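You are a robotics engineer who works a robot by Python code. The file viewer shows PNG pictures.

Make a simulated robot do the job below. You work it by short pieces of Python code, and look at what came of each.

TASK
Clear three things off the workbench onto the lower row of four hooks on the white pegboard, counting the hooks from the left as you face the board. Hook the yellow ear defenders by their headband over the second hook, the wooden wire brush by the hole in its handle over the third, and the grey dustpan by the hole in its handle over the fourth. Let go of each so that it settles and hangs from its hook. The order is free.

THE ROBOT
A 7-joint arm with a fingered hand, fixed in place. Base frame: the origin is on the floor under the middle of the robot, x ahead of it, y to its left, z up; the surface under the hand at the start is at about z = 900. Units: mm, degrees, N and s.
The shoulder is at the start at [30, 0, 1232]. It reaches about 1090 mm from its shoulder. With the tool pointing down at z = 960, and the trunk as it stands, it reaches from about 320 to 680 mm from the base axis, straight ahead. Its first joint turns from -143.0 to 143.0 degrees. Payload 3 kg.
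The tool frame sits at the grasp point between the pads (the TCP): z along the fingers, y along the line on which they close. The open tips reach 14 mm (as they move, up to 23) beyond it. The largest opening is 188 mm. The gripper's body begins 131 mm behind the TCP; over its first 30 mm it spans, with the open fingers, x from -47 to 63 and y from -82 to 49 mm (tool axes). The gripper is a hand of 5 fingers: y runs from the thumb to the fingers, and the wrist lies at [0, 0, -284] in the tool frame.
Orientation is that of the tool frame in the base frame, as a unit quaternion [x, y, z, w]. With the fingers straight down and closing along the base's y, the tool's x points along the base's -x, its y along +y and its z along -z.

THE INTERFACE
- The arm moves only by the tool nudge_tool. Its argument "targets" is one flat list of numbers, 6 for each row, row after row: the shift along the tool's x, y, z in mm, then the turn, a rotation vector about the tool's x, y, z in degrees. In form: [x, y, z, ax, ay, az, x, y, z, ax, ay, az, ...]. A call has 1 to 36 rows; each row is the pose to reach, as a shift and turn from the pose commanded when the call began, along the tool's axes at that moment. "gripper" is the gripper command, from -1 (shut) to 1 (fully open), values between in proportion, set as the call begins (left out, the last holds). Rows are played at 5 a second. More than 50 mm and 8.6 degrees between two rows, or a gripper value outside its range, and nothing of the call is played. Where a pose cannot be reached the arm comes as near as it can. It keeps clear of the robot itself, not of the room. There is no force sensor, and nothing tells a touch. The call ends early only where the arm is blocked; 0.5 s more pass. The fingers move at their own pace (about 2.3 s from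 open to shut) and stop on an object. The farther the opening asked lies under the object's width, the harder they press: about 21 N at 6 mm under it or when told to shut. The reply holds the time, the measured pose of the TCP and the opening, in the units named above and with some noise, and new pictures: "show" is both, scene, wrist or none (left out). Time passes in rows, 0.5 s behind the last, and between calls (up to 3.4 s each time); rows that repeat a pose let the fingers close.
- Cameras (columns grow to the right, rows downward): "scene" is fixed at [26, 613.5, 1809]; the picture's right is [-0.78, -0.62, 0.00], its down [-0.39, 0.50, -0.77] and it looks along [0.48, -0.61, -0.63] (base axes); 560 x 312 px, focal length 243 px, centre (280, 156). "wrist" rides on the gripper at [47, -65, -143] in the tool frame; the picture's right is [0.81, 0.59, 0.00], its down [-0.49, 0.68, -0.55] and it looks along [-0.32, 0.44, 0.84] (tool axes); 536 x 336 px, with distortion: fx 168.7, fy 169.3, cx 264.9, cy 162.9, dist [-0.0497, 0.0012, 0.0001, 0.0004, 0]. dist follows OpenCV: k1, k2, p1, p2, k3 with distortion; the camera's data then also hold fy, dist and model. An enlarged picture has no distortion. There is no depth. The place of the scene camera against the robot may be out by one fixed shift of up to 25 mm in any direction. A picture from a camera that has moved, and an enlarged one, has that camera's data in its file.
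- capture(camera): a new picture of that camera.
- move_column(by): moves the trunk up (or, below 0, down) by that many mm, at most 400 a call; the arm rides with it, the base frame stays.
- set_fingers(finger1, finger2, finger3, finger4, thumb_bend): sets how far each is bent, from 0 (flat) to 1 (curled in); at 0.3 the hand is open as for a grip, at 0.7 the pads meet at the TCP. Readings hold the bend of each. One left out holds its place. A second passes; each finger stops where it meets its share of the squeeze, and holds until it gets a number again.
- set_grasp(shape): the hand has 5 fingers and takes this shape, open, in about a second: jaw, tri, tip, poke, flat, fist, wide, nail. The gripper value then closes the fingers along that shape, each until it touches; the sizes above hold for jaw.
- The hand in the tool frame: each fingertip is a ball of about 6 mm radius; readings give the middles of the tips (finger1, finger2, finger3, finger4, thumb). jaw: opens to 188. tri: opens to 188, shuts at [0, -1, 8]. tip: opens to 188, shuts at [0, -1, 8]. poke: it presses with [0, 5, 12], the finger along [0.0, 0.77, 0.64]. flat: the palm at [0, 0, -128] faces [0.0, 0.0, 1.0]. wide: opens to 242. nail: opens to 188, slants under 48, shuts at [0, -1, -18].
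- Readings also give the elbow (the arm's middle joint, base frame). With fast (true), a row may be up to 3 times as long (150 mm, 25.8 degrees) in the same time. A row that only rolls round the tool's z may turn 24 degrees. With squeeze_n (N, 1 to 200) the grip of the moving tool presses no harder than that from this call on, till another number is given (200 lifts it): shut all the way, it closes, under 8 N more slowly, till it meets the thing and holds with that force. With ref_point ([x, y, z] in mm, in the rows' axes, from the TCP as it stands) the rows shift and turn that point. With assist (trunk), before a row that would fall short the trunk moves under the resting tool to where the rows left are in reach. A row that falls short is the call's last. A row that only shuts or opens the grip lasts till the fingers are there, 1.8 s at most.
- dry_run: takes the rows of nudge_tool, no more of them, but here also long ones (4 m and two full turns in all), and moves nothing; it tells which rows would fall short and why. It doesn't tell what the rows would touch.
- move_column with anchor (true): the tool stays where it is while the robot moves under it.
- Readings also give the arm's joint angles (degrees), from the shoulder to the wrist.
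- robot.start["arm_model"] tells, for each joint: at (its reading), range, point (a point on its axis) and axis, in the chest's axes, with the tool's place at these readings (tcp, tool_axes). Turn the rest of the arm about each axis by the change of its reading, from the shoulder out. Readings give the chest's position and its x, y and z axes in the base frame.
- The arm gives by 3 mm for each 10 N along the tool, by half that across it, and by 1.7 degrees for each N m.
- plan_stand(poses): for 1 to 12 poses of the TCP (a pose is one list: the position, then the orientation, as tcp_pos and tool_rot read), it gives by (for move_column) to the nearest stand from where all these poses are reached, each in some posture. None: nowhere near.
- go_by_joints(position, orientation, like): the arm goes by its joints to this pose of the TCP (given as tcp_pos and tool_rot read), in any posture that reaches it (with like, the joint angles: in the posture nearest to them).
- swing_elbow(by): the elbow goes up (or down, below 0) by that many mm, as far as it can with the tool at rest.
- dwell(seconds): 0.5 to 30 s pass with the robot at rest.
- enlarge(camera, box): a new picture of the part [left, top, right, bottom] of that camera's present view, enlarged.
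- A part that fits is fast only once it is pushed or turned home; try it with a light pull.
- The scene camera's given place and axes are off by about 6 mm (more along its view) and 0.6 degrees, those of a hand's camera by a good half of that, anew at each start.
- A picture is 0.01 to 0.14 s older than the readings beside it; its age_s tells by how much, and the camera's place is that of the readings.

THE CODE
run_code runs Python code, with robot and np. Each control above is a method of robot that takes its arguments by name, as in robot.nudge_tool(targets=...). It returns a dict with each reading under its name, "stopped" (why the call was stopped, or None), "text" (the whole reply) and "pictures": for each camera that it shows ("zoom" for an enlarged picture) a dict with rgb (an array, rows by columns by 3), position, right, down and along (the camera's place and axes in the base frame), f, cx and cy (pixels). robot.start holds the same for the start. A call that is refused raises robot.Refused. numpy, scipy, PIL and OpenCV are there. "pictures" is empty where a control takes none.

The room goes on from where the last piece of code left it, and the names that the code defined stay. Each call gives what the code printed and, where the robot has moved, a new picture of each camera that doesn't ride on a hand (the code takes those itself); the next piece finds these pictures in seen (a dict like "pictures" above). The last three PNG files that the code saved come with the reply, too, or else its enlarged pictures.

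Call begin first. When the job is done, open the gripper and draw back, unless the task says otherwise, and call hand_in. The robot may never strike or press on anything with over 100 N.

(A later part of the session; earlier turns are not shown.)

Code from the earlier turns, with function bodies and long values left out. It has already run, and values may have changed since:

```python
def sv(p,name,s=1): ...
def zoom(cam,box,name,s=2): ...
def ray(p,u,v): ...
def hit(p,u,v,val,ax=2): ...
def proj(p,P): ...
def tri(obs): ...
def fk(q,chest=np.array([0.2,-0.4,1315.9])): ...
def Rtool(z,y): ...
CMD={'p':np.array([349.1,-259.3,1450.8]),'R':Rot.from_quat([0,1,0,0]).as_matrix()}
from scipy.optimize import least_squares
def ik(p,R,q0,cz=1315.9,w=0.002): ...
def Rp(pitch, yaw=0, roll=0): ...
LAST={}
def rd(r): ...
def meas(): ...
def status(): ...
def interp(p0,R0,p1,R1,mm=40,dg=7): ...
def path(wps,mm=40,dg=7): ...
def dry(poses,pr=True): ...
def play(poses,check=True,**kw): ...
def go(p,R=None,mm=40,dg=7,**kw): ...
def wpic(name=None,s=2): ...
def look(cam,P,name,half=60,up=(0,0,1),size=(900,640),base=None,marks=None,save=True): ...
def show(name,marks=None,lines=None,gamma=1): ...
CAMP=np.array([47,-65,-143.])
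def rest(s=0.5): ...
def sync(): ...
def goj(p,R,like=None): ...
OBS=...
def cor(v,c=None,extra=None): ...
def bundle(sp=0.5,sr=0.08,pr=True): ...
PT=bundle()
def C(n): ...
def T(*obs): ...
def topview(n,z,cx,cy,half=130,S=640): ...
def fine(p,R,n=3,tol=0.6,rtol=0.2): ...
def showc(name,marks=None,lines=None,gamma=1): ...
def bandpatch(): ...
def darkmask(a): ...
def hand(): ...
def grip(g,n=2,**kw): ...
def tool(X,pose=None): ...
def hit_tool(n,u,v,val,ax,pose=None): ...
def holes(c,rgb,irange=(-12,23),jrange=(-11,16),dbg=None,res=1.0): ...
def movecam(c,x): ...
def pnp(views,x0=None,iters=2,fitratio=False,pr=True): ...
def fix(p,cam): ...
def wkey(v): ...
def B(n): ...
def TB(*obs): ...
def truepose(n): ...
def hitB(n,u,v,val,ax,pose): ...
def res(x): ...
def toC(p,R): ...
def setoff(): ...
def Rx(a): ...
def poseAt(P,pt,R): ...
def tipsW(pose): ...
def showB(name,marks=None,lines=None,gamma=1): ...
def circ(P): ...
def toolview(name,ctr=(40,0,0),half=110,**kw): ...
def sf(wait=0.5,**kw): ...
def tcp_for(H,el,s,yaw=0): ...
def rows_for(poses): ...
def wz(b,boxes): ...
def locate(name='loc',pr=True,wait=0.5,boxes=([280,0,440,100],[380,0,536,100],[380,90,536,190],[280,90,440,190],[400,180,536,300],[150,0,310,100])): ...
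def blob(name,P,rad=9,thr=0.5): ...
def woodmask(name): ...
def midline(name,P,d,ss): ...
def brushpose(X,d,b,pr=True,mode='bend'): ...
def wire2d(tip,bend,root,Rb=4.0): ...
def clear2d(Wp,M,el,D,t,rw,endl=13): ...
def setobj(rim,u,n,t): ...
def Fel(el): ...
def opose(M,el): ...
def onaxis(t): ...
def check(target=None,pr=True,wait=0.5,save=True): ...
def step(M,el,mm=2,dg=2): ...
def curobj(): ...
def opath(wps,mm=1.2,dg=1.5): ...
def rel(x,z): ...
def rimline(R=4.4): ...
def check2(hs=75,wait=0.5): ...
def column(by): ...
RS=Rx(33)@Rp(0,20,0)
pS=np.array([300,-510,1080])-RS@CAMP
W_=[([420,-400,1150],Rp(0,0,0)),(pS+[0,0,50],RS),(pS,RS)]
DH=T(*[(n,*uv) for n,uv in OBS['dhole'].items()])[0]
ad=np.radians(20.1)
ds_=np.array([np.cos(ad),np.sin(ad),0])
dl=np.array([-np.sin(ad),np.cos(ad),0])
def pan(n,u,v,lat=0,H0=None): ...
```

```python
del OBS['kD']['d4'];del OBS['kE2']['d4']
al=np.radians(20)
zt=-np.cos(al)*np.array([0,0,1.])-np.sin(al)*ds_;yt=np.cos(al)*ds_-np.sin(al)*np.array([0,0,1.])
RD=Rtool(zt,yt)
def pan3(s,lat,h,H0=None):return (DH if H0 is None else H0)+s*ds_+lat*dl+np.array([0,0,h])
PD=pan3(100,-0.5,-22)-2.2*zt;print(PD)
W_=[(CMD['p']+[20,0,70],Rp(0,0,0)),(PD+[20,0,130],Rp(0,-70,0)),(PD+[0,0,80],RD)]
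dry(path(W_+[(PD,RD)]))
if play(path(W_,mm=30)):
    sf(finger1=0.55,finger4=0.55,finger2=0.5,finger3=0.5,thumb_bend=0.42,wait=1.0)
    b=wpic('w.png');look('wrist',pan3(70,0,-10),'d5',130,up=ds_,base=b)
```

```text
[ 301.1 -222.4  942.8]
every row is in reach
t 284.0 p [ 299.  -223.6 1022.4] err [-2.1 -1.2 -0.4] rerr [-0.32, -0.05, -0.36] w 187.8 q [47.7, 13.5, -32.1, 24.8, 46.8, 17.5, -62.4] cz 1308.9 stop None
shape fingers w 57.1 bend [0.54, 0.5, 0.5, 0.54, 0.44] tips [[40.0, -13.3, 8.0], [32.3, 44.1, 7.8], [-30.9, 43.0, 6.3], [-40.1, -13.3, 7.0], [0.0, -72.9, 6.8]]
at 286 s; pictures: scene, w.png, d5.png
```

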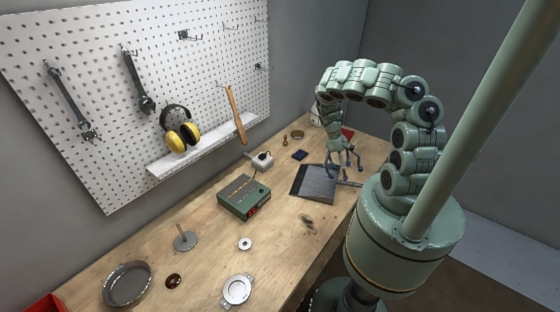

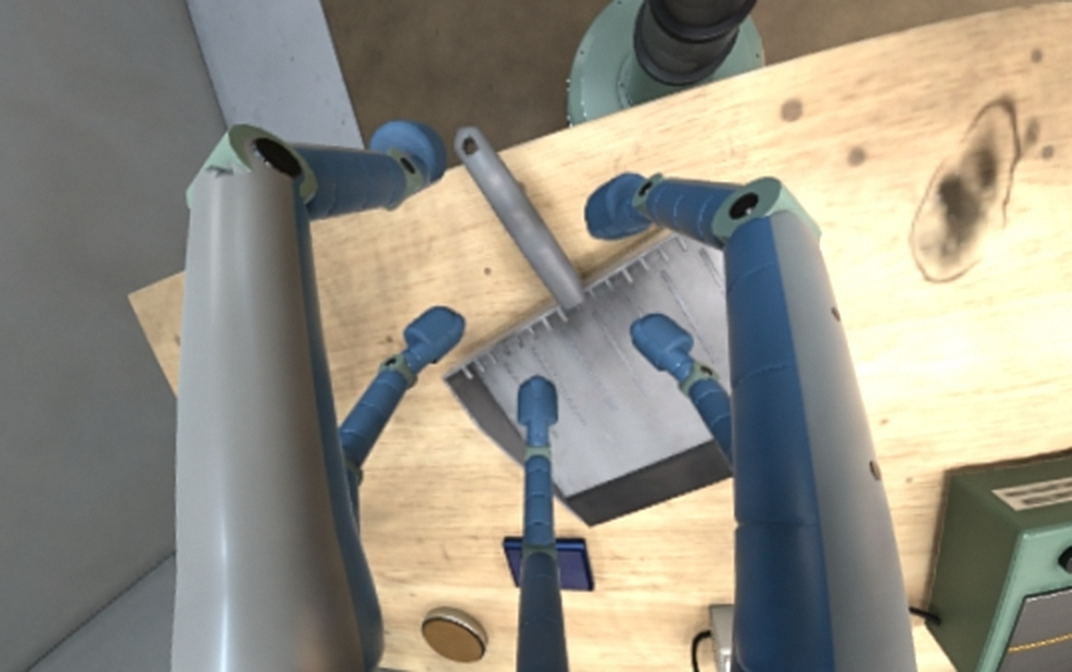

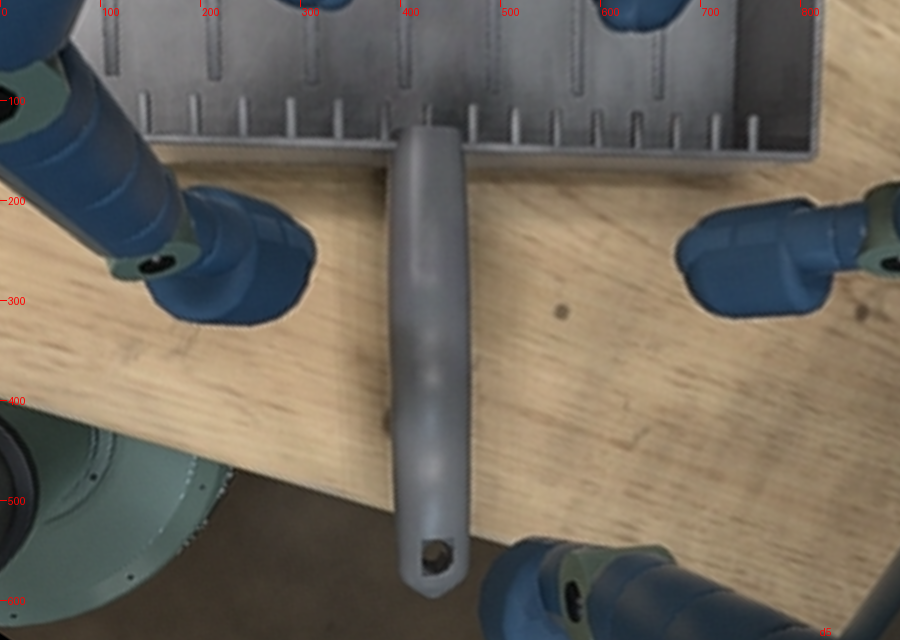

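```python
look('wrist',pan3(150,-40,-20),'d5b',230,up=ds_,base=b,save=False);show('d5b')
go(CMD['p']+[0,0,-45]+dl*45,mm=12);rest()
b=wpic();look('wrist',pan3(70,0,-10),'d6',130,up=ds_,base=b)
go(CMD['p']-dl*42,mm=12);rest()
b=wpic();look('wrist',pan3(70,0,-10),'d7',130,up=ds_,base=b);
```

```text
t 287.9 p [ 285.4 -181.   980. ] err [-0.3 -0.9  2.2] rerr [-0.06, 0.03, 0.27] w 56.8 q [38.9, 16.6, -30.7, 27.0, 52.4, 13.3, -62.1] cz 1329.7 stop None
t 288.4 p [ 285.2 -181.3  980.1] err [-0.5 -1.2  2.3] rerr [-0.06, 0.03, 0.27] w 56.8 q [38.9, 16.6, -30.7, 27.0, 52.4, 13.3, -62.1] cz 1329.7 stop None
t 289.7 p [ 298.7 -220.5  980.4] err [-1.4 -1.   2.6] rerr [0.12, 0.04, 0.3] w 56.8 q [48.1, 17.8, -30.4, 24.2, 39.4, 13.9, -55.0] cz 1336.0 stop None
t 290.2 p [ 298.9 -220.4  980.5] err [-1.2 -0.9  2.7] rerr [-0.06, 0.03, 0.27] w 56.8 q [48.1, 17.8, -30.4, 24.2, 39.4, 13.9, -55.0] cz 1336.0 stop None
at 290 s; pictures: scene, d5b.png, d6.png, d7.png
```

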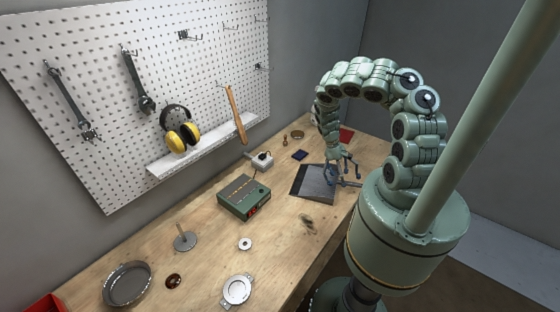

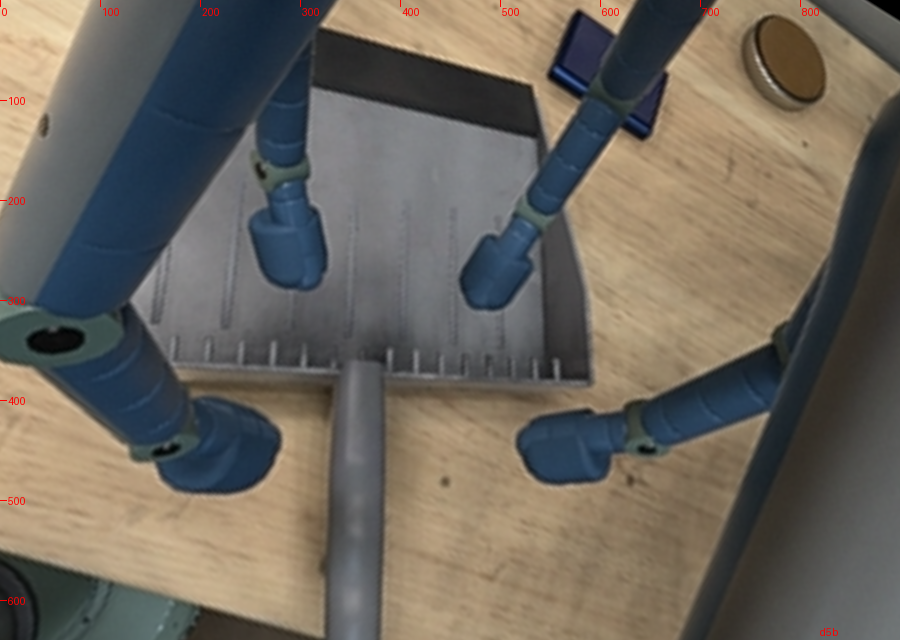

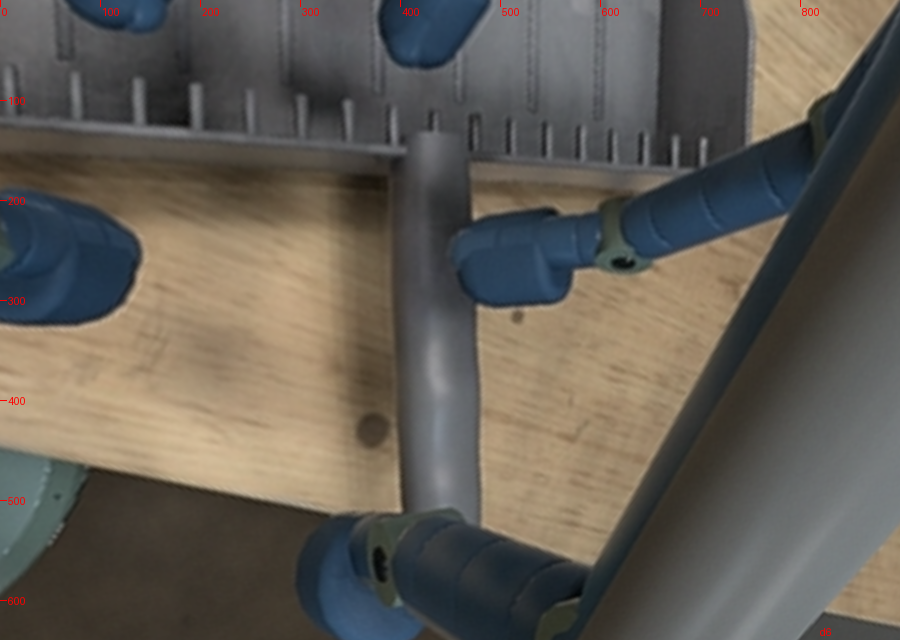

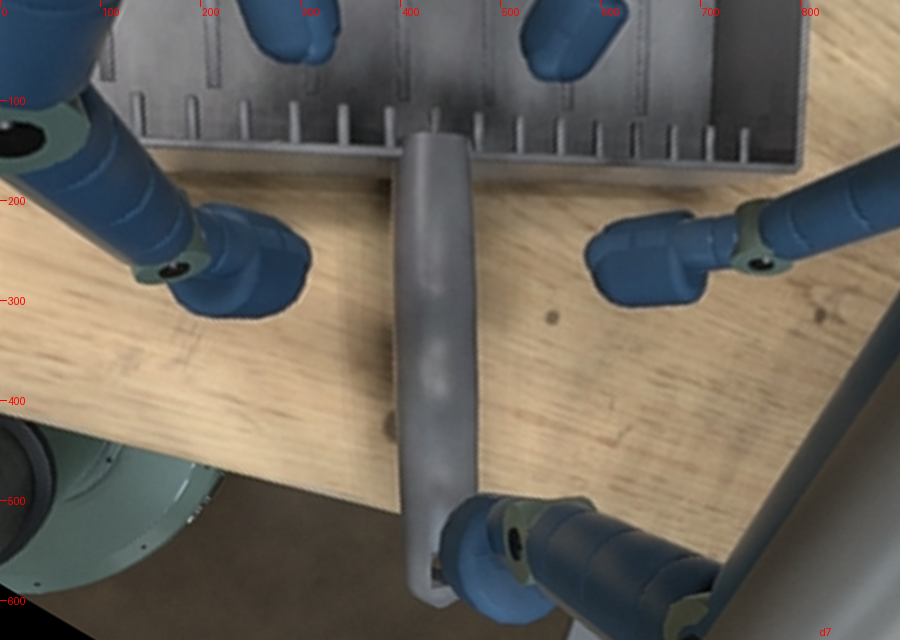

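```python
def panc(X):d=X-DH;return np.array([d@ds_,d@dl,d[2]])
for nm,o in dict(root=[('d5',429,126),('d6',434,131),('d7',435,133)],kD=[('d5',562,312),('d6',517,317),('d7',552,317)],tooth=[('d5',242,96),('d6',251,90),('d7',244,100)],tooth2=[('d5',753,116),('d6',703,138),('d7',745,128)],backR=[('d5',819,160),('d7',803,170)]).items():
    X,e=T(*o);print(nm,panc(X),e)
print('bundle kD',panc(PT['kD']),'backR',panc(PT['backR']),'kH',panc(PT['kH']),'dhole',panc(PT['dhole']))
for n,pts in(('d7',[('backR',(803,170)),('kD',(552,317)),('kH',(820,316))]),('d5',[('backR',(819,160)),('kD',(562,312)),('kH',(862,312)),('dhole',(437,557))]),('d5b',[('backR',(594,386)),('kD',(445,482)),('kH',(630,481)),('lipR',(533,85))])):
    c=C(n);s=least_squares(lambda x:np.concatenate([proj(c,PT[k]+x)-uv for k,uv in pts]),[0,0,0]);print(n,'shift (s,lat,h)',panc(DH+s.x),np.round(s.fun,1))
```

```text
root [122.3  -0.4 -13.7] [1.3 0.2 1.1]
kD [ 65.4 -56.2 -57.2] [1.3 0.8 0.9]
tooth [127.8  50.1 -11.8] [1.6 0.4 1.2]
tooth2 [127.8 -98.6  -9.7] [1.3 0.7 0.9]
backR [ 115.3 -118.3   -5.7] [0.7 0.7]
bundle kD [ 62.8 -56.9 -56.9] backR [ 114.1 -120.9   -8. ] kH [  60.6 -180.7  -56.2] dhole [ 0.6 -0.   2.8]
d7 shift (s,lat,h) [ 1.6 -1.4 -2.8] [-2.3 -0.8  0.7  0.5  2.2  0.5]
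d5 shift (s,lat,h) [ 3.3  0.3 -2.6] [-3.4 -2.6 -0.   1.   2.6  2.2  1.2  0. ]
d5b shift (s,lat,h) [ 3.2  0.7 -2.4] [-1.2 -1.7 -0.2  0.8  1.6  0.4 -0.   0.8]
at 290 s; pictures: none, as the robot has not moved
```

```python
for a,b_ in[((395,250),(475,250)),((400,460),(478,460))]:
    A,B_=hit(C('d7'),*a,DH[2]-15),hit(C('d7'),*b_,DH[2]-15);print(panc((A+B_)/2),np.linalg.norm(A-B_))
lat=panc((A+B_)/2)[1]
PD=pan3(101.5,lat,-22)-2.2*zt;print(PD,meas()[0])
go(CMD['p']+(PD+[0,0,12]-meas()[0]),mm=6);rest();print(PD+[0,0,12]-meas()[0])
b=wpic();look('wrist',pan3(70,0,-10),'d7',110,up=ds_,base=b);look('scene',pan3(80,0,0),'ds4',110);
```

```text
[ 89.1  -1.7 -15. ] 23.52528195030978
[ 27.4  -3.  -15. ] 23.828944124101245
[ 303.4 -224.2  942.8] [ 298.9 -220.4  980.5]
t 291.9 p [ 304.5 -223.3  952.2] err [-0.1  0.1  0.1] rerr [-0.06, 0.03, 0.27] w 56.8 q [51.8, 19.9, -31.1, 22.6, 32.6, 13.4, -47.9] cz 1338.7 stop None
t 292.4 p [ 304.7 -223.1  952.2] err [0.1 0.3 0.1] rerr [-0.06, 0.03, 0.27] w 56.8 q [51.8, 19.9, -31.1, 22.6, 32.7, 13.4, -48.0] cz 1338.7 stop None
[-1.3 -1.1  2.6]
at 292 s; pictures: scene, d7.png, ds4.png
```

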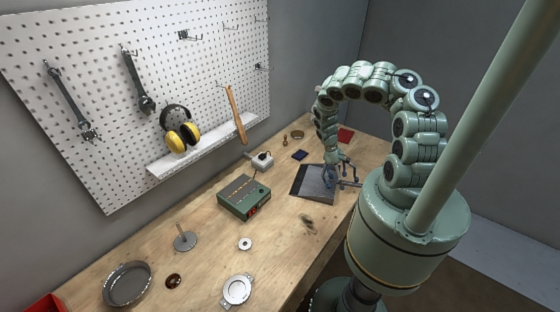

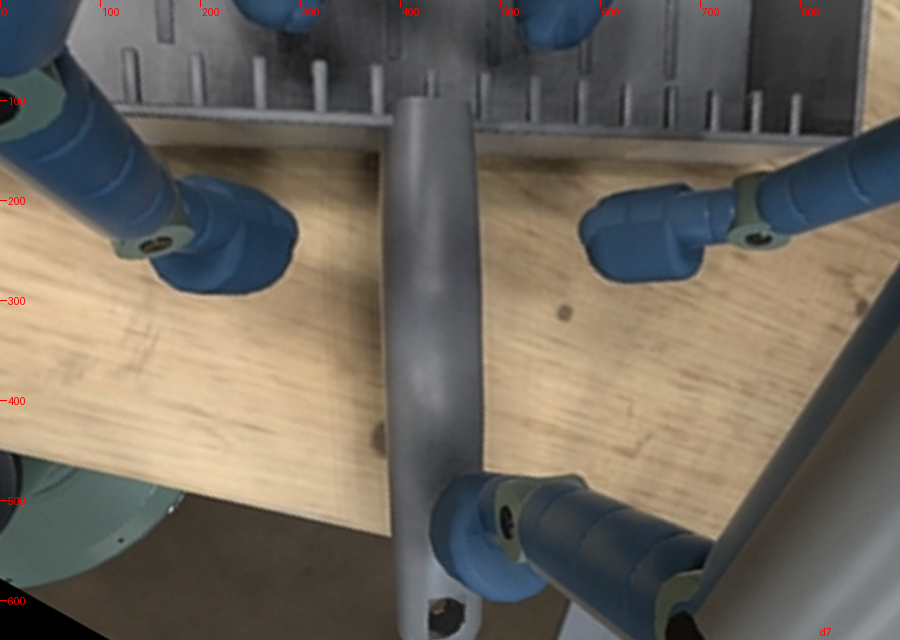

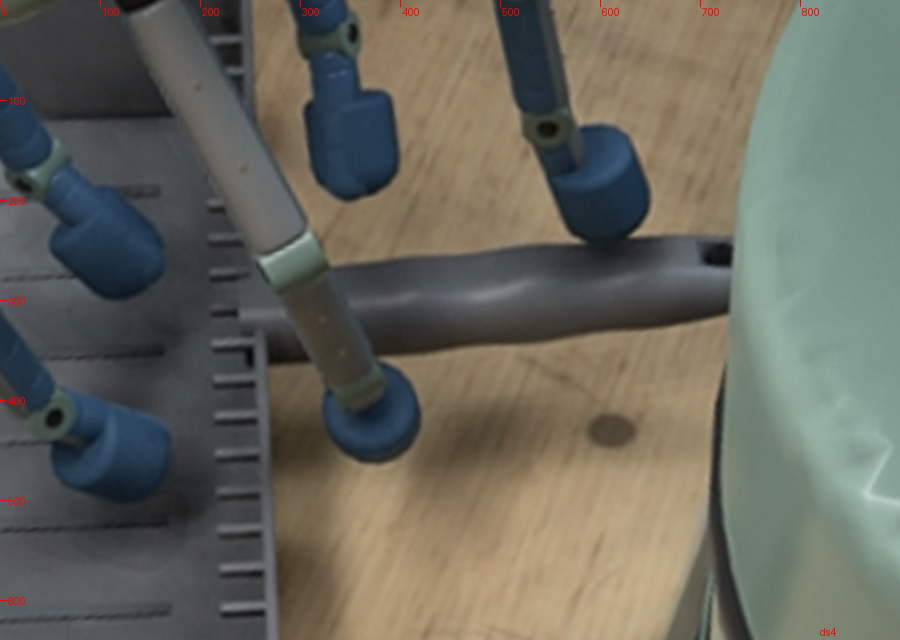

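```python
for a,b_ in[((383,240),(481,240)),((388,440),(484,440))]:
    A,B_=hit(C('d7'),*a,DH[2]-15),hit(C('d7'),*b_,DH[2]-15);print(panc((A+B_)/2),tool((A+B_)/2),np.linalg.norm(A-B_))
dx=tool((A+B_)/2)[0];print(tool(hit(C('d7'),446,617,DH[2])))
look('scene',pan3(200,0,-30),'ds5',200)
go(CMD['p']+CMD['R'][:,0]*dx+[0,0,-8.5],mm=3);rest();hand()
look('scene',pan3(200,0,-30),'ds6',200);look('scene',pan3(80,0,0),'ds4',110);
```

```text
[ 88.6  -1.7 -15. ] [  0.8 -12.8   9.4] 24.311889515111215
[ 38.9  -2.7 -15. ] [  0.  -59.5  26.5] 24.960745235167167
[   2.  -100.7   25.5]
t 293.4 p [ 303.4 -223.2  944.7] err [-1.2  0.2  1.1] rerr [-0.09, 0.17, 0.17] w 60.7 q [53.0, 20.4, -31.6, 22.2, 31.1, 13.4, -46.1] cz 1338.8 stop None
t 293.9 p [ 303.5 -224.7  945. ] err [-1.1 -1.3  1.4] rerr [-0.09, 0.17, 0.17] w 60.5 q [53.1, 20.4, -31.6, 22.3, 31.1, 13.4, -46.1] cz 1338.7 stop None
shape fingers w 60.5 bend [0.55, 0.5, 0.5, 0.55, 0.43] tips [[40.4, -12.9, 8.5], [30.7, 42.4, 8.6], [-30.9, 43.0, 6.3], [-40.5, -13.0, 8.1], [-0.5, -77.3, 6.7]]
at 294 s; pictures: scene, ds5.png, ds6.png, ds4.png
```

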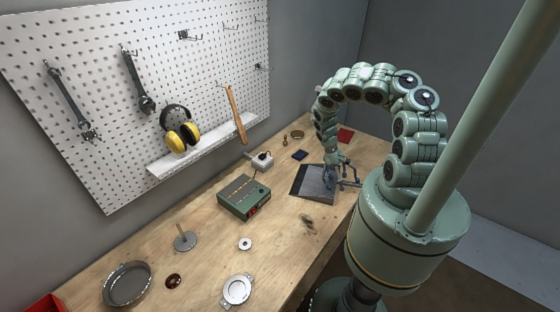

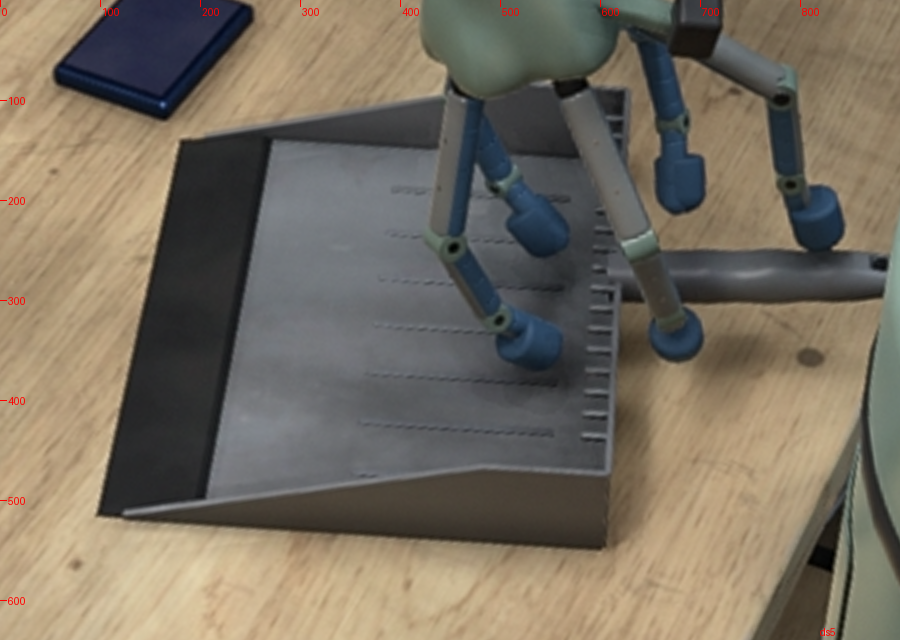

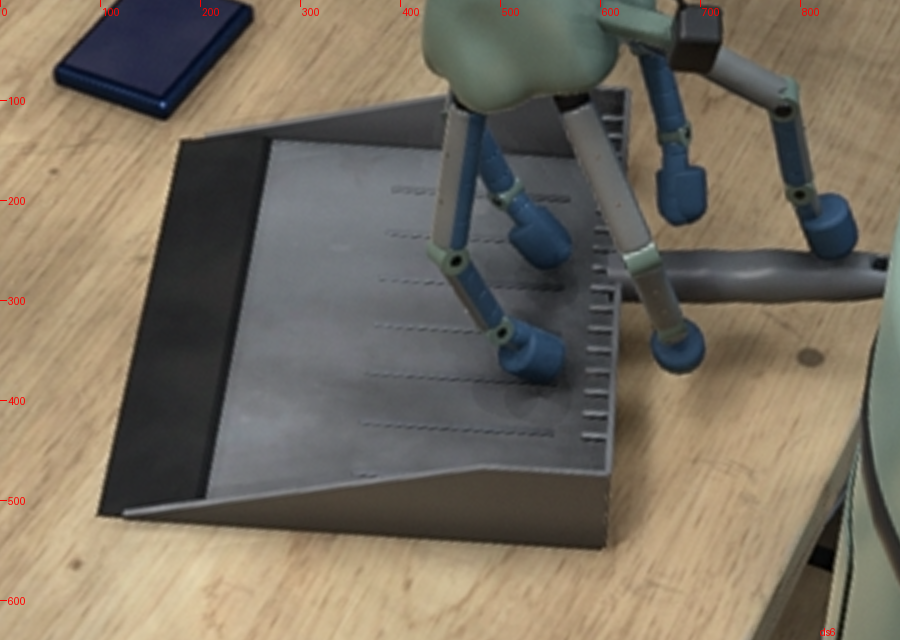

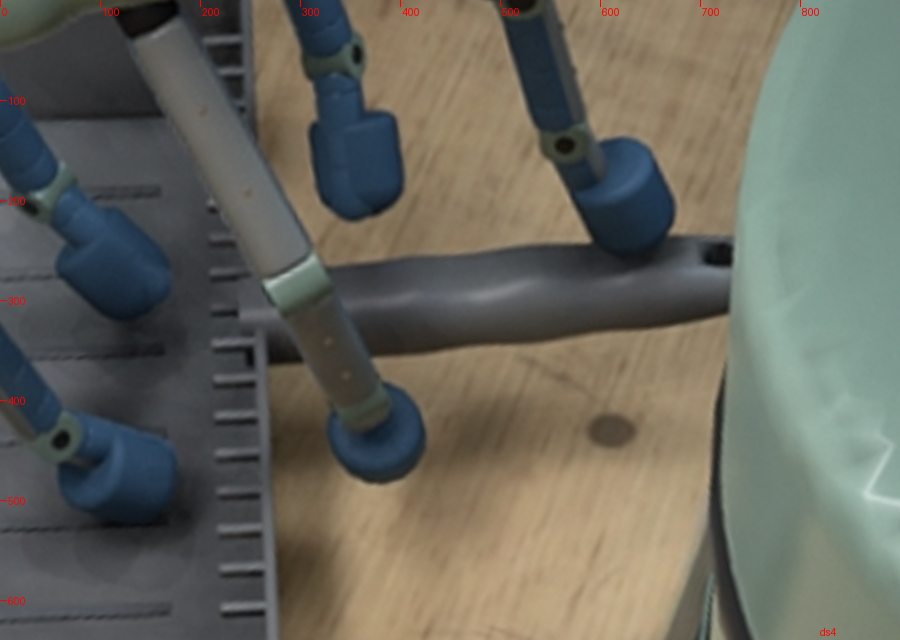

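```python
sf(finger1=0.63,finger4=0.63,finger2=0.57,finger3=0.57,thumb_bend=0.44)
sf(finger1=0.675,finger4=0.675)
sf(finger2=0.62,finger3=0.62)
def dview(name,half=110):
    b=wpic();mp,mR=meas();return look('wrist',mp+mR@np.array([0,-35,10.]),name,half,up=mR[:,1],base=b)
dview('d8');look('scene',pan3(200,0,-30),'ds6',200);look('scene',pan3(80,0,0),'ds4',110);
```

```text
shape fingers w 44.4 bend [0.63, 0.56, 0.56, 0.63, 0.49] tips [[21.9, -7.1, 7.9], [23.2, 32.1, 8.4], [-23.1, 31.6, 7.7], [-21.4, -6.9, 8.2], [-1.4, -61.2, 9.7]]
shape fingers w 47.0 bend [0.66, 0.56, 0.56, 0.66, 0.48] tips [[14.6, -4.6, 9.1], [23.2, 32.1, 8.4], [-23.1, 31.6, 7.7], [-14.4, -5.6, 8.7], [-0.6, -63.9, 9.7]]
shape fingers w 48.3 bend [0.66, 0.62, 0.62, 0.66, 0.46] tips [[14.6, -4.6, 9.1], [13.6, 20.8, 6.5], [-13.8, 19.8, 7.2], [-14.4, -5.6, 8.7], [0.2, -66.0, 8.5]]
at 299 s; pictures: scene, d8.png, ds6.png, ds4.png
```

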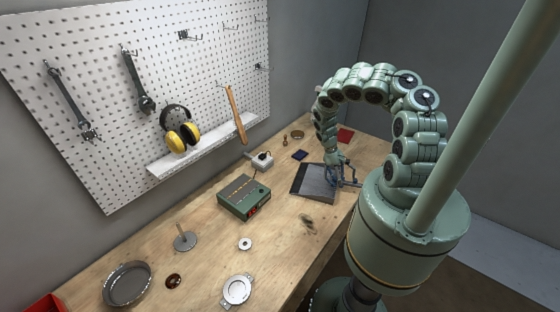

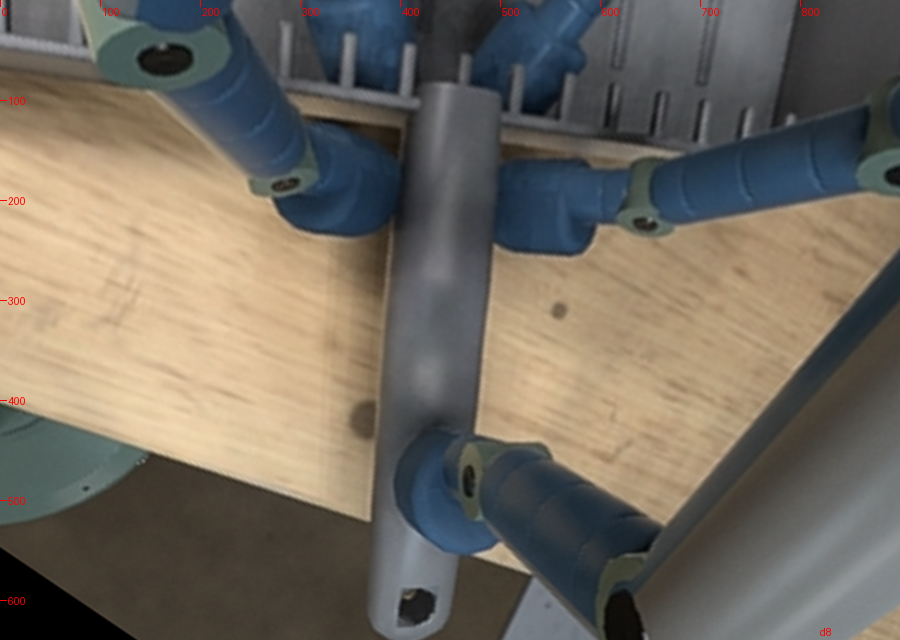

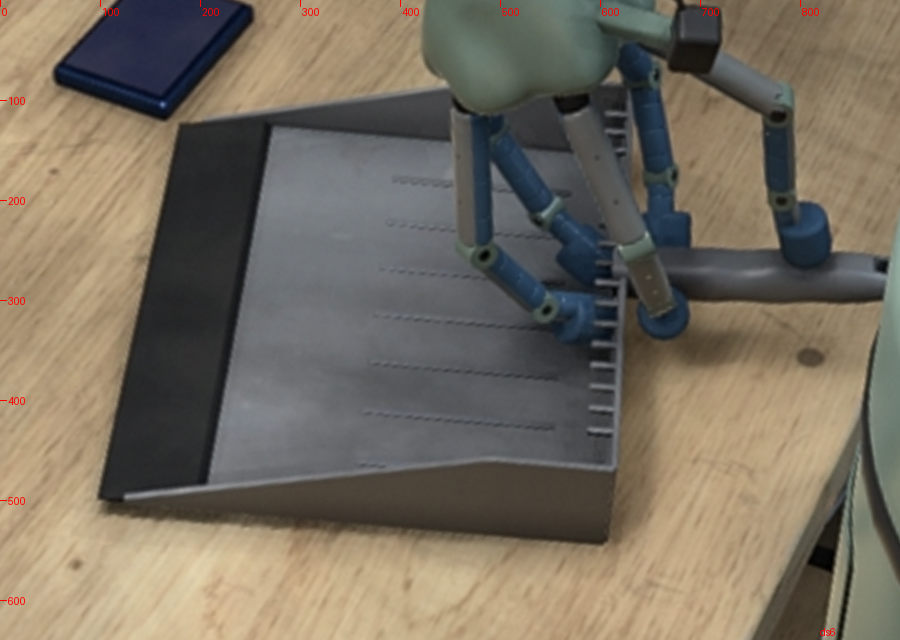

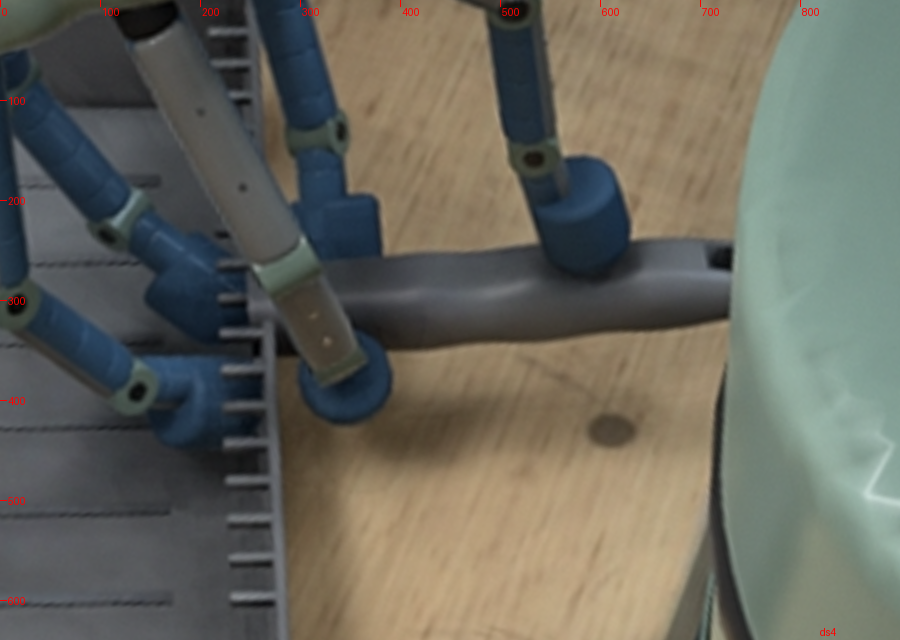

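```python
go(CMD['p']+[0,0,30],mm=6);rest(0.5);hand();dview('d9')
rest(3.0);hand();dview('d10');look('scene',pan3(200,0,0),'ds6',200);
```

```text
t 300.7 p [ 305.  -223.3  974.8] err [0.4 0.1 1.2] rerr [-0.13, 0.08, 0.34] w 57.4 q [48.8, 18.6, -29.5, 23.5, 34.1, 13.9, -50.9] cz 1338.7 stop None
t 301.2 p [ 304.5 -223.4  974.7] err [-0.1 -0.   1.1] rerr [-0.09, 0.17, 0.17] w 57.5 q [48.9, 18.7, -29.6, 23.4, 34.1, 13.9, -50.8] cz 1338.7 stop None
shape fingers w 57.5 bend [0.66, 0.62, 0.62, 0.66, 0.44] tips [[15.1, -5.5, 8.2], [14.3, 20.8, 7.3], [-14.9, 19.5, 8.7], [-14.4, -4.8, 8.2], [0.1, -76.3, 7.1]]
t 304.2 p [ 303.8 -223.1  974.6] err [-0.8  0.3  1. ] rerr [-0.09, 0.17, 0.17] w 57.4 q [48.8, 18.6, -29.5, 23.5, 34.1, 13.9, -50.9] cz 1338.7 stop None
shape fingers w 57.4 bend [0.66, 0.62, 0.62, 0.66, 0.44] tips [[15.1, -5.5, 8.2], [14.3, 20.8, 7.3], [-14.9, 19.5, 8.7], [-14.4, -4.8, 8.2], [0.1, -76.3, 7.1]]
at 304 s; pictures: scene, d9.png, d10.png, ds6.png
```

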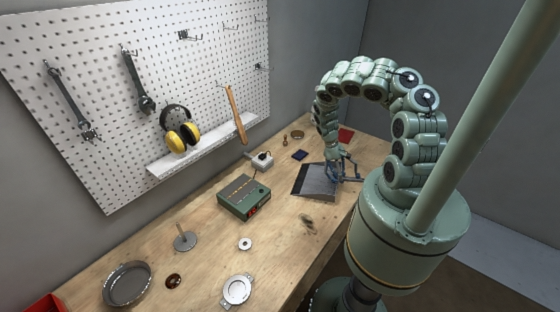

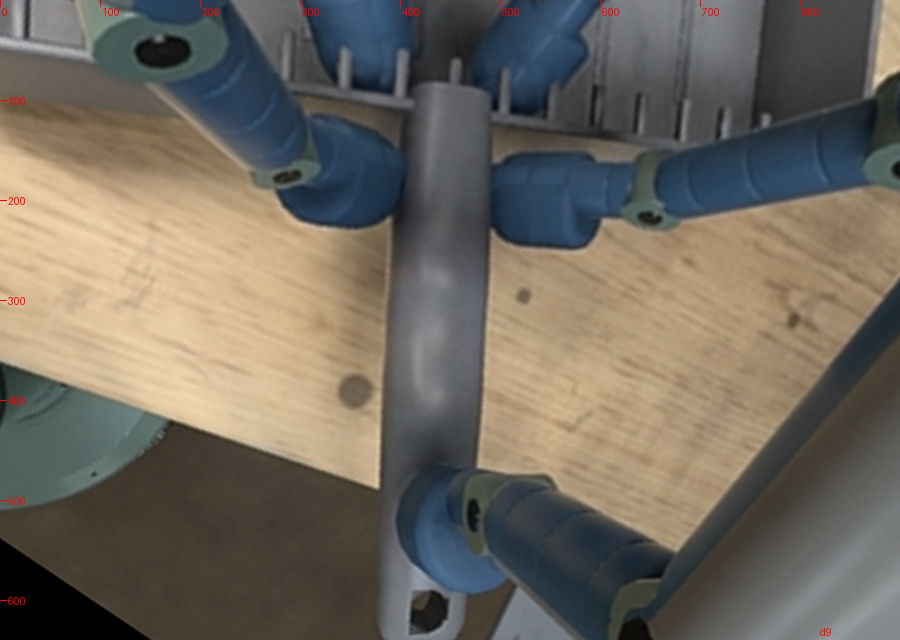

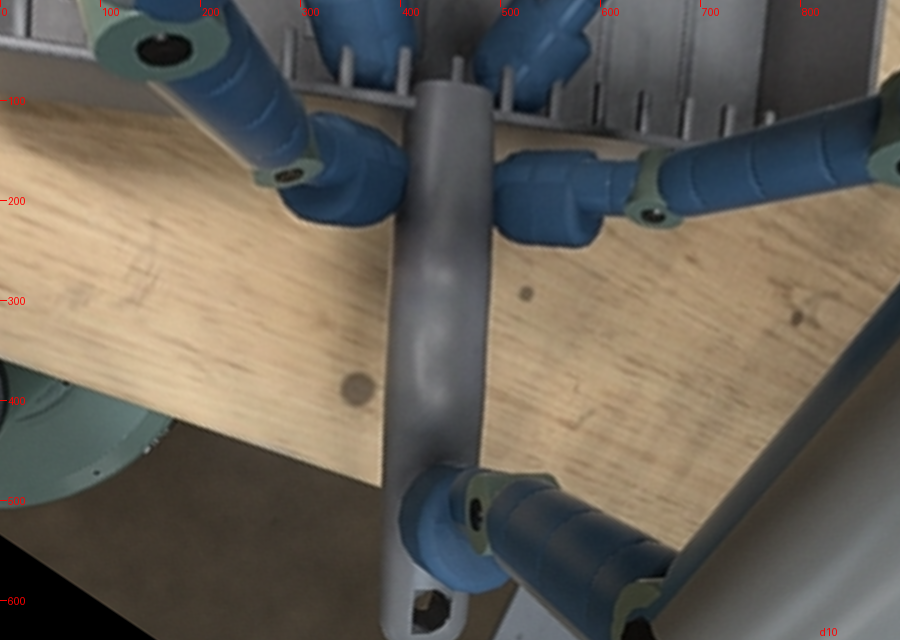

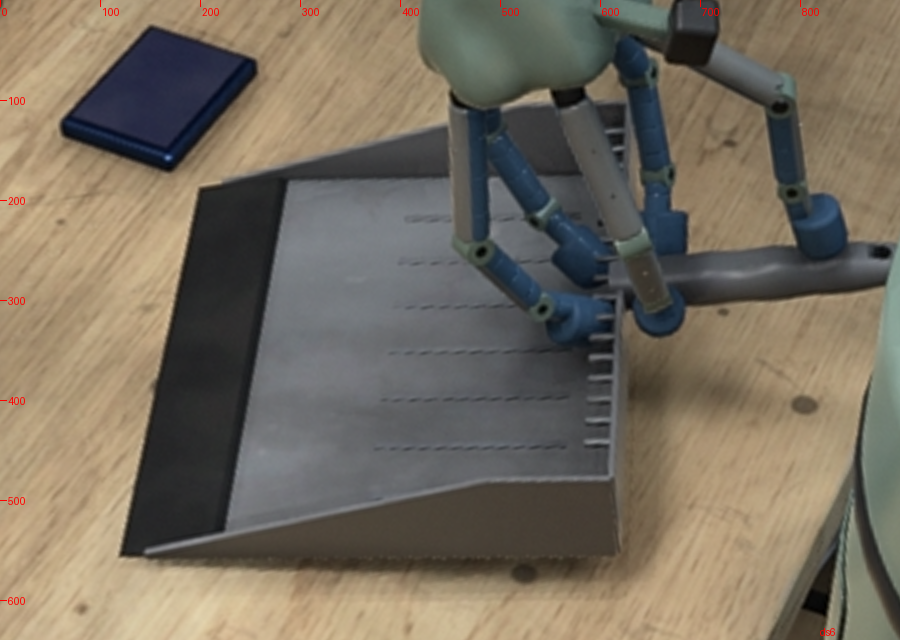

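```python
sf(finger1=0.70,finger4=0.70,thumb_bend=0.46)
go(CMD['p']+[10,-5,25],mm=6);rest(1.0);hand();dview('d9');look('scene',pan3(200,0,25),'ds6',200);
```

```text
shape fingers w 45.1 bend [0.65, 0.62, 0.62, 0.64, 0.47] tips [[14.7, -5.3, 12.0], [14.3, 20.8, 7.3], [-14.9, 19.5, 8.7], [-16.3, -5.2, 15.1], [0.4, -63.0, 6.6]]
t 307.1 p [ 314.5 -229.5  998.7] err [-0.1 -1.1  0.1] rerr [-0.07, 0.01, 0.17] w 45.1 q [48.5, 17.5, -28.7, 23.2, 33.5, 15.2, -52.0] cz 1338.8 stop None
t 308.1 p [ 314.6 -229.4  998.2] err [ 0.  -1.  -0.4] rerr [-0.07, 0.01, 0.17] w 45.1 q [48.6, 17.5, -28.8, 23.2, 33.4, 15.2, -51.9] cz 1338.7 stop None
shape fingers w 45.1 bend [0.65, 0.62, 0.62, 0.64, 0.47] tips [[14.7, -5.3, 12.0], [14.3, 20.8, 7.3], [-14.9, 19.5, 8.7], [-16.3, -5.2, 15.1], [0.4, -63.0, 6.6]]
at 308 s; pictures: scene, d9.png, ds6.png
```

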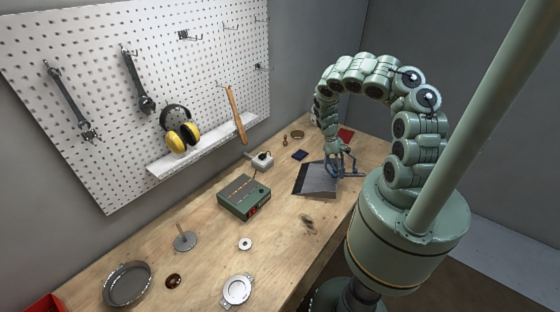

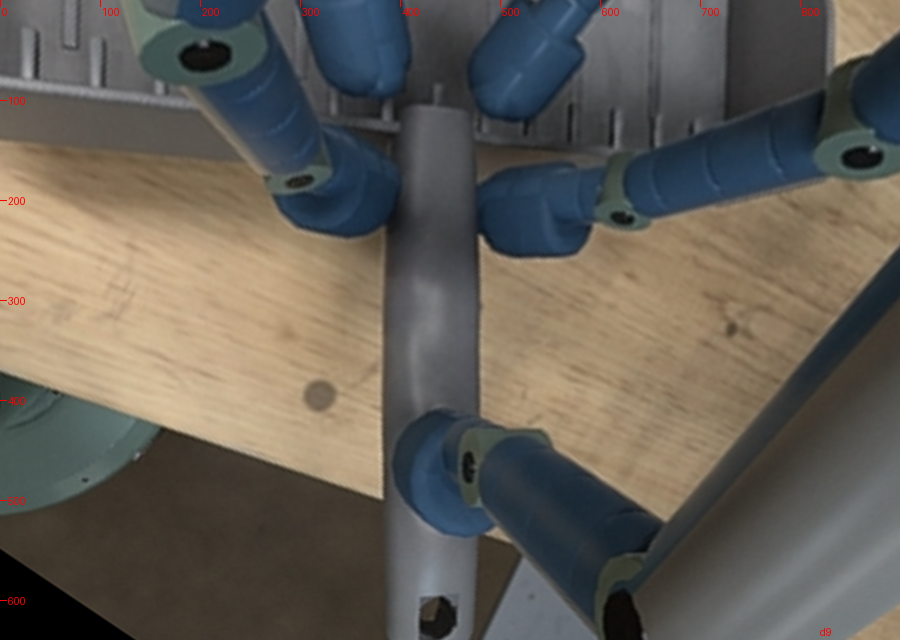

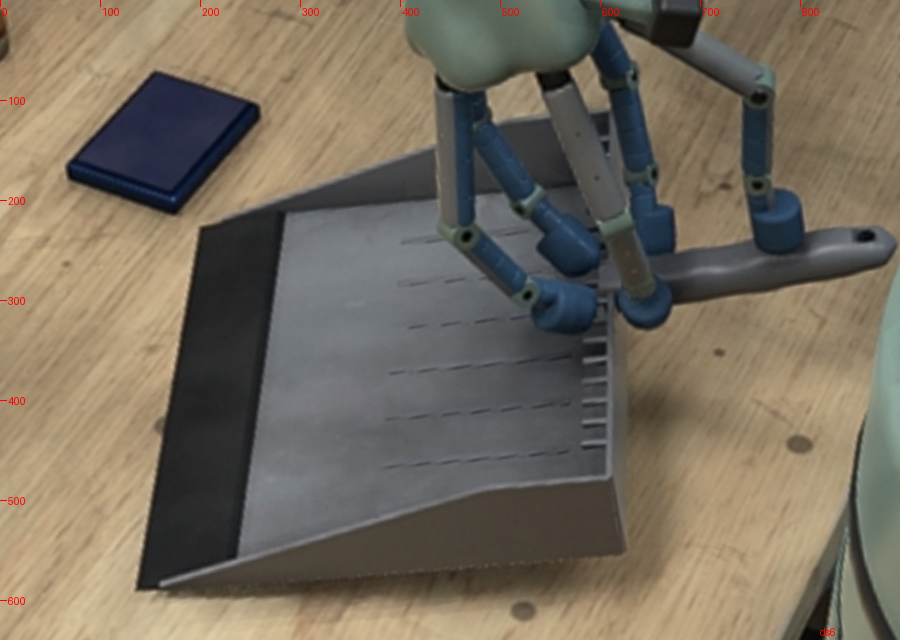

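```python
sf(finger2=0.5,finger3=0.5)
go(CMD['p']+[-5,3,-40],mm=5);rest();hand()
look('scene',pan3(200,0,-30),'ds5',200)
sf(finger1=0.55,finger4=0.55,thumb_bend=0.43)
dview('d9');look('scene',pan3(200,0,-30),'ds6',200);
```

```text
shape fingers w 45.1 bend [0.65, 0.5, 0.5, 0.63, 0.47] tips [[14.7, -5.3, 12.0], [31.0, 43.3, 7.1], [-31.4, 43.0, 6.9], [-16.8, -5.3, 16.7], [0.4, -63.0, 6.6]]
t 311.9 p [ 310.  -226.2  960.4] err [ 0.4 -0.8  1.8] rerr [-0.07, 0.01, 0.17] w 45.1 q [50.8, 19.6, -30.0, 22.6, 31.1, 13.8, -47.8] cz 1338.8 stop None
t 312.4 p [ 310.  -226.1  960.4] err [ 0.4 -0.7  1.8] rerr [-0.07, 0.01, 0.17] w 45.1 q [50.8, 19.6, -30.0, 22.7, 31.2, 13.7, -47.9] cz 1338.8 stop None
shape fingers w 45.1 bend [0.65, 0.5, 0.5, 0.63, 0.47] tips [[14.7, -5.3, 12.0], [31.0, 43.3, 7.1], [-31.4, 43.0, 6.9], [-16.8, -5.3, 16.7], [0.4, -63.0, 6.6]]
shape fingers w 53.8 bend [0.55, 0.5, 0.5, 0.55, 0.45] tips [[38.9, -13.7, 8.3], [31.0, 43.3, 7.1], [-31.4, 43.0, 6.9], [-40.0, -13.1, 8.4], [0.2, -70.1, 6.8]]
at 314 s; pictures: scene, ds5.png, d9.png, ds6.png
```

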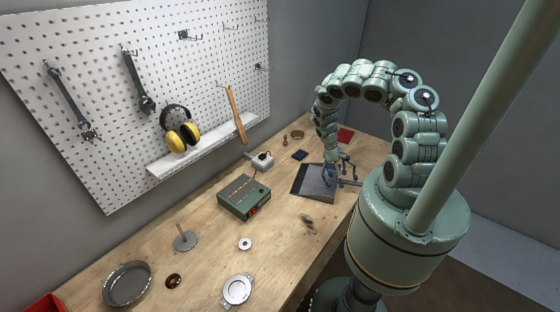

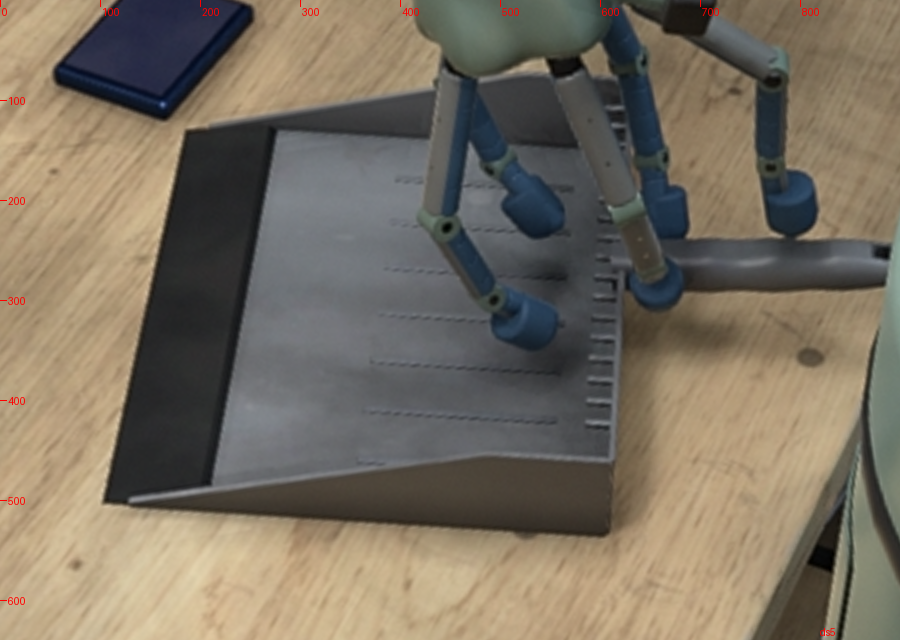

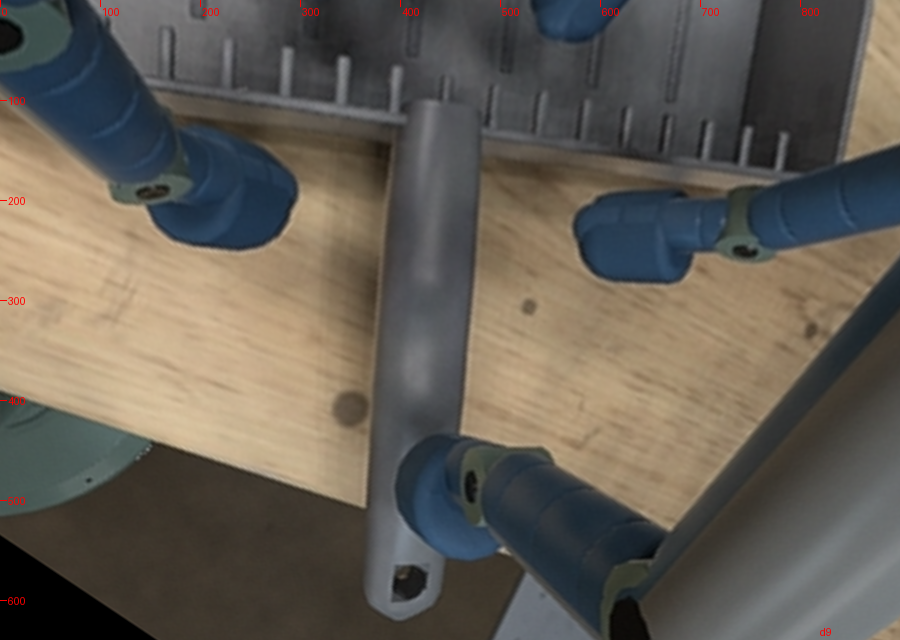

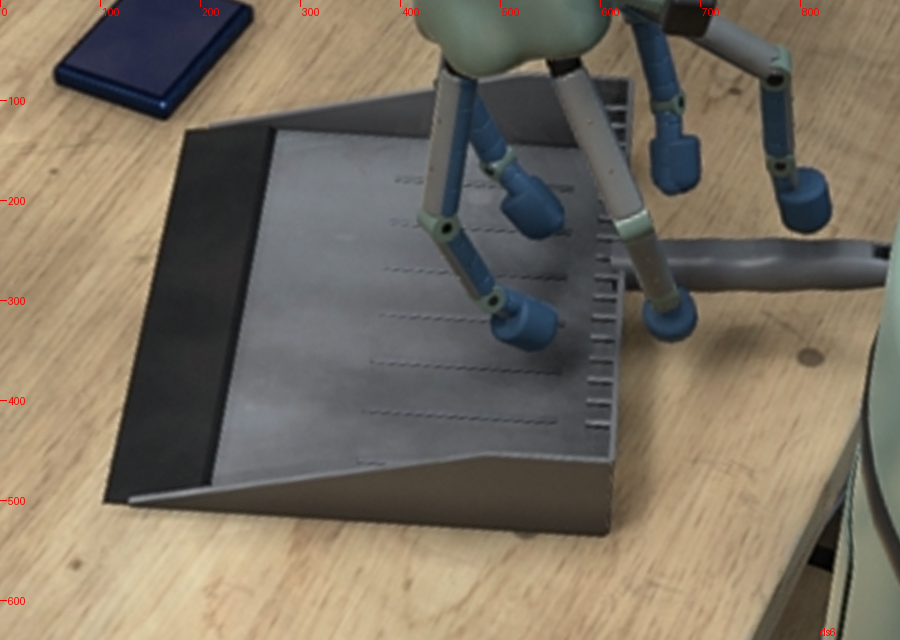

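```python
Hn=hit(C('d9'),410,581,DH[2]);print(panc(Hn))
pts=[]
for a,b_ in[((388,160),(479,160)),((378,300),(471,300)),((371,420),(463,420))]:
    A,B_=hit(C('d9'),*a,DH[2]-15),hit(C('d9'),*b_,DH[2]-15);pts.append((A+B_)/2);print(panc(pts[-1]),np.linalg.norm(A-B_))
w1,w2=hit(C('d9'),170,93,DH[2]-11),hit(C('d9'),780,176,DH[2]-11);print(panc(w1),panc(w2))
wd=(w1-w2)/np.linalg.norm(w1-w2);ad2=np.arctan2(-wd[0],wd[1]);print(np.degrees(ad2))
ds2=np.array([np.cos(ad2),np.sin(ad2),0]);dl2=np.array([-np.sin(ad2),np.cos(ad2),0])
swall=((w1+w2)/2)@ds2;latc=np.mean([p@dl2 for p in pts]);print('wall from hole',swall-Hn@ds2,'lat',latc-Hn@dl2)
al=np.radians(24)
zt=-np.cos(al)*np.array([0,0,1.])-np.sin(al)*ds2;yt=np.cos(al)*ds2-np.sin(al)*np.array([0,0,1.])
RD=Rtool(zt,yt)
PD=(swall-14)*ds2+latc*dl2+np.array([0,0,DH[2]-29.3])-2.2*zt;print(PD,meas()[0])
dry(path([(PD+[0,0,20],RD),(PD,RD)],mm=10))
go(PD+[0,0,20],RD,mm=6,dg=2);fine(PD+[0,0,20],RD,n=1,tol=0.8)
dview('d9');look('scene',pan3(80,0,0),'ds4',110);
```

```text
[ 2.7 -8.8  0. ]
[108.2  -7.8 -15. ] 23.50759455574368
[ 72.9  -9.3 -15. ] 24.844984337055298
[ 40.4 -10.6 -15. ] 25.401031628791724
[114.6  53.1 -11. ] [ 116.3 -109.3  -11. ]
20.697704722401113
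wall from hole 112.56262603490559 lat -1.2069685196084379
[ 305.3 -229.8  935.4] [ 309.3 -226.2  961. ]
every row is in reach
t 315.3 p [ 304.8 -231.8  956.4] err [-0.5 -2.   1. ] rerr [0.15, 0.0, 0.01] w 53.8 q [52.7, 20.5, -30.5, 20.9, 22.7, 15.8, -40.0] cz 1332.5 stop None
fine: at [ 304.9 -230.2  955. ] err [-0.4 -0.4 -0.4] [0.15, 0.0, 0.01] cmd off [-0.2  0.6 -0.5]
at 317 s; pictures: scene, d9.png, ds4.png
```

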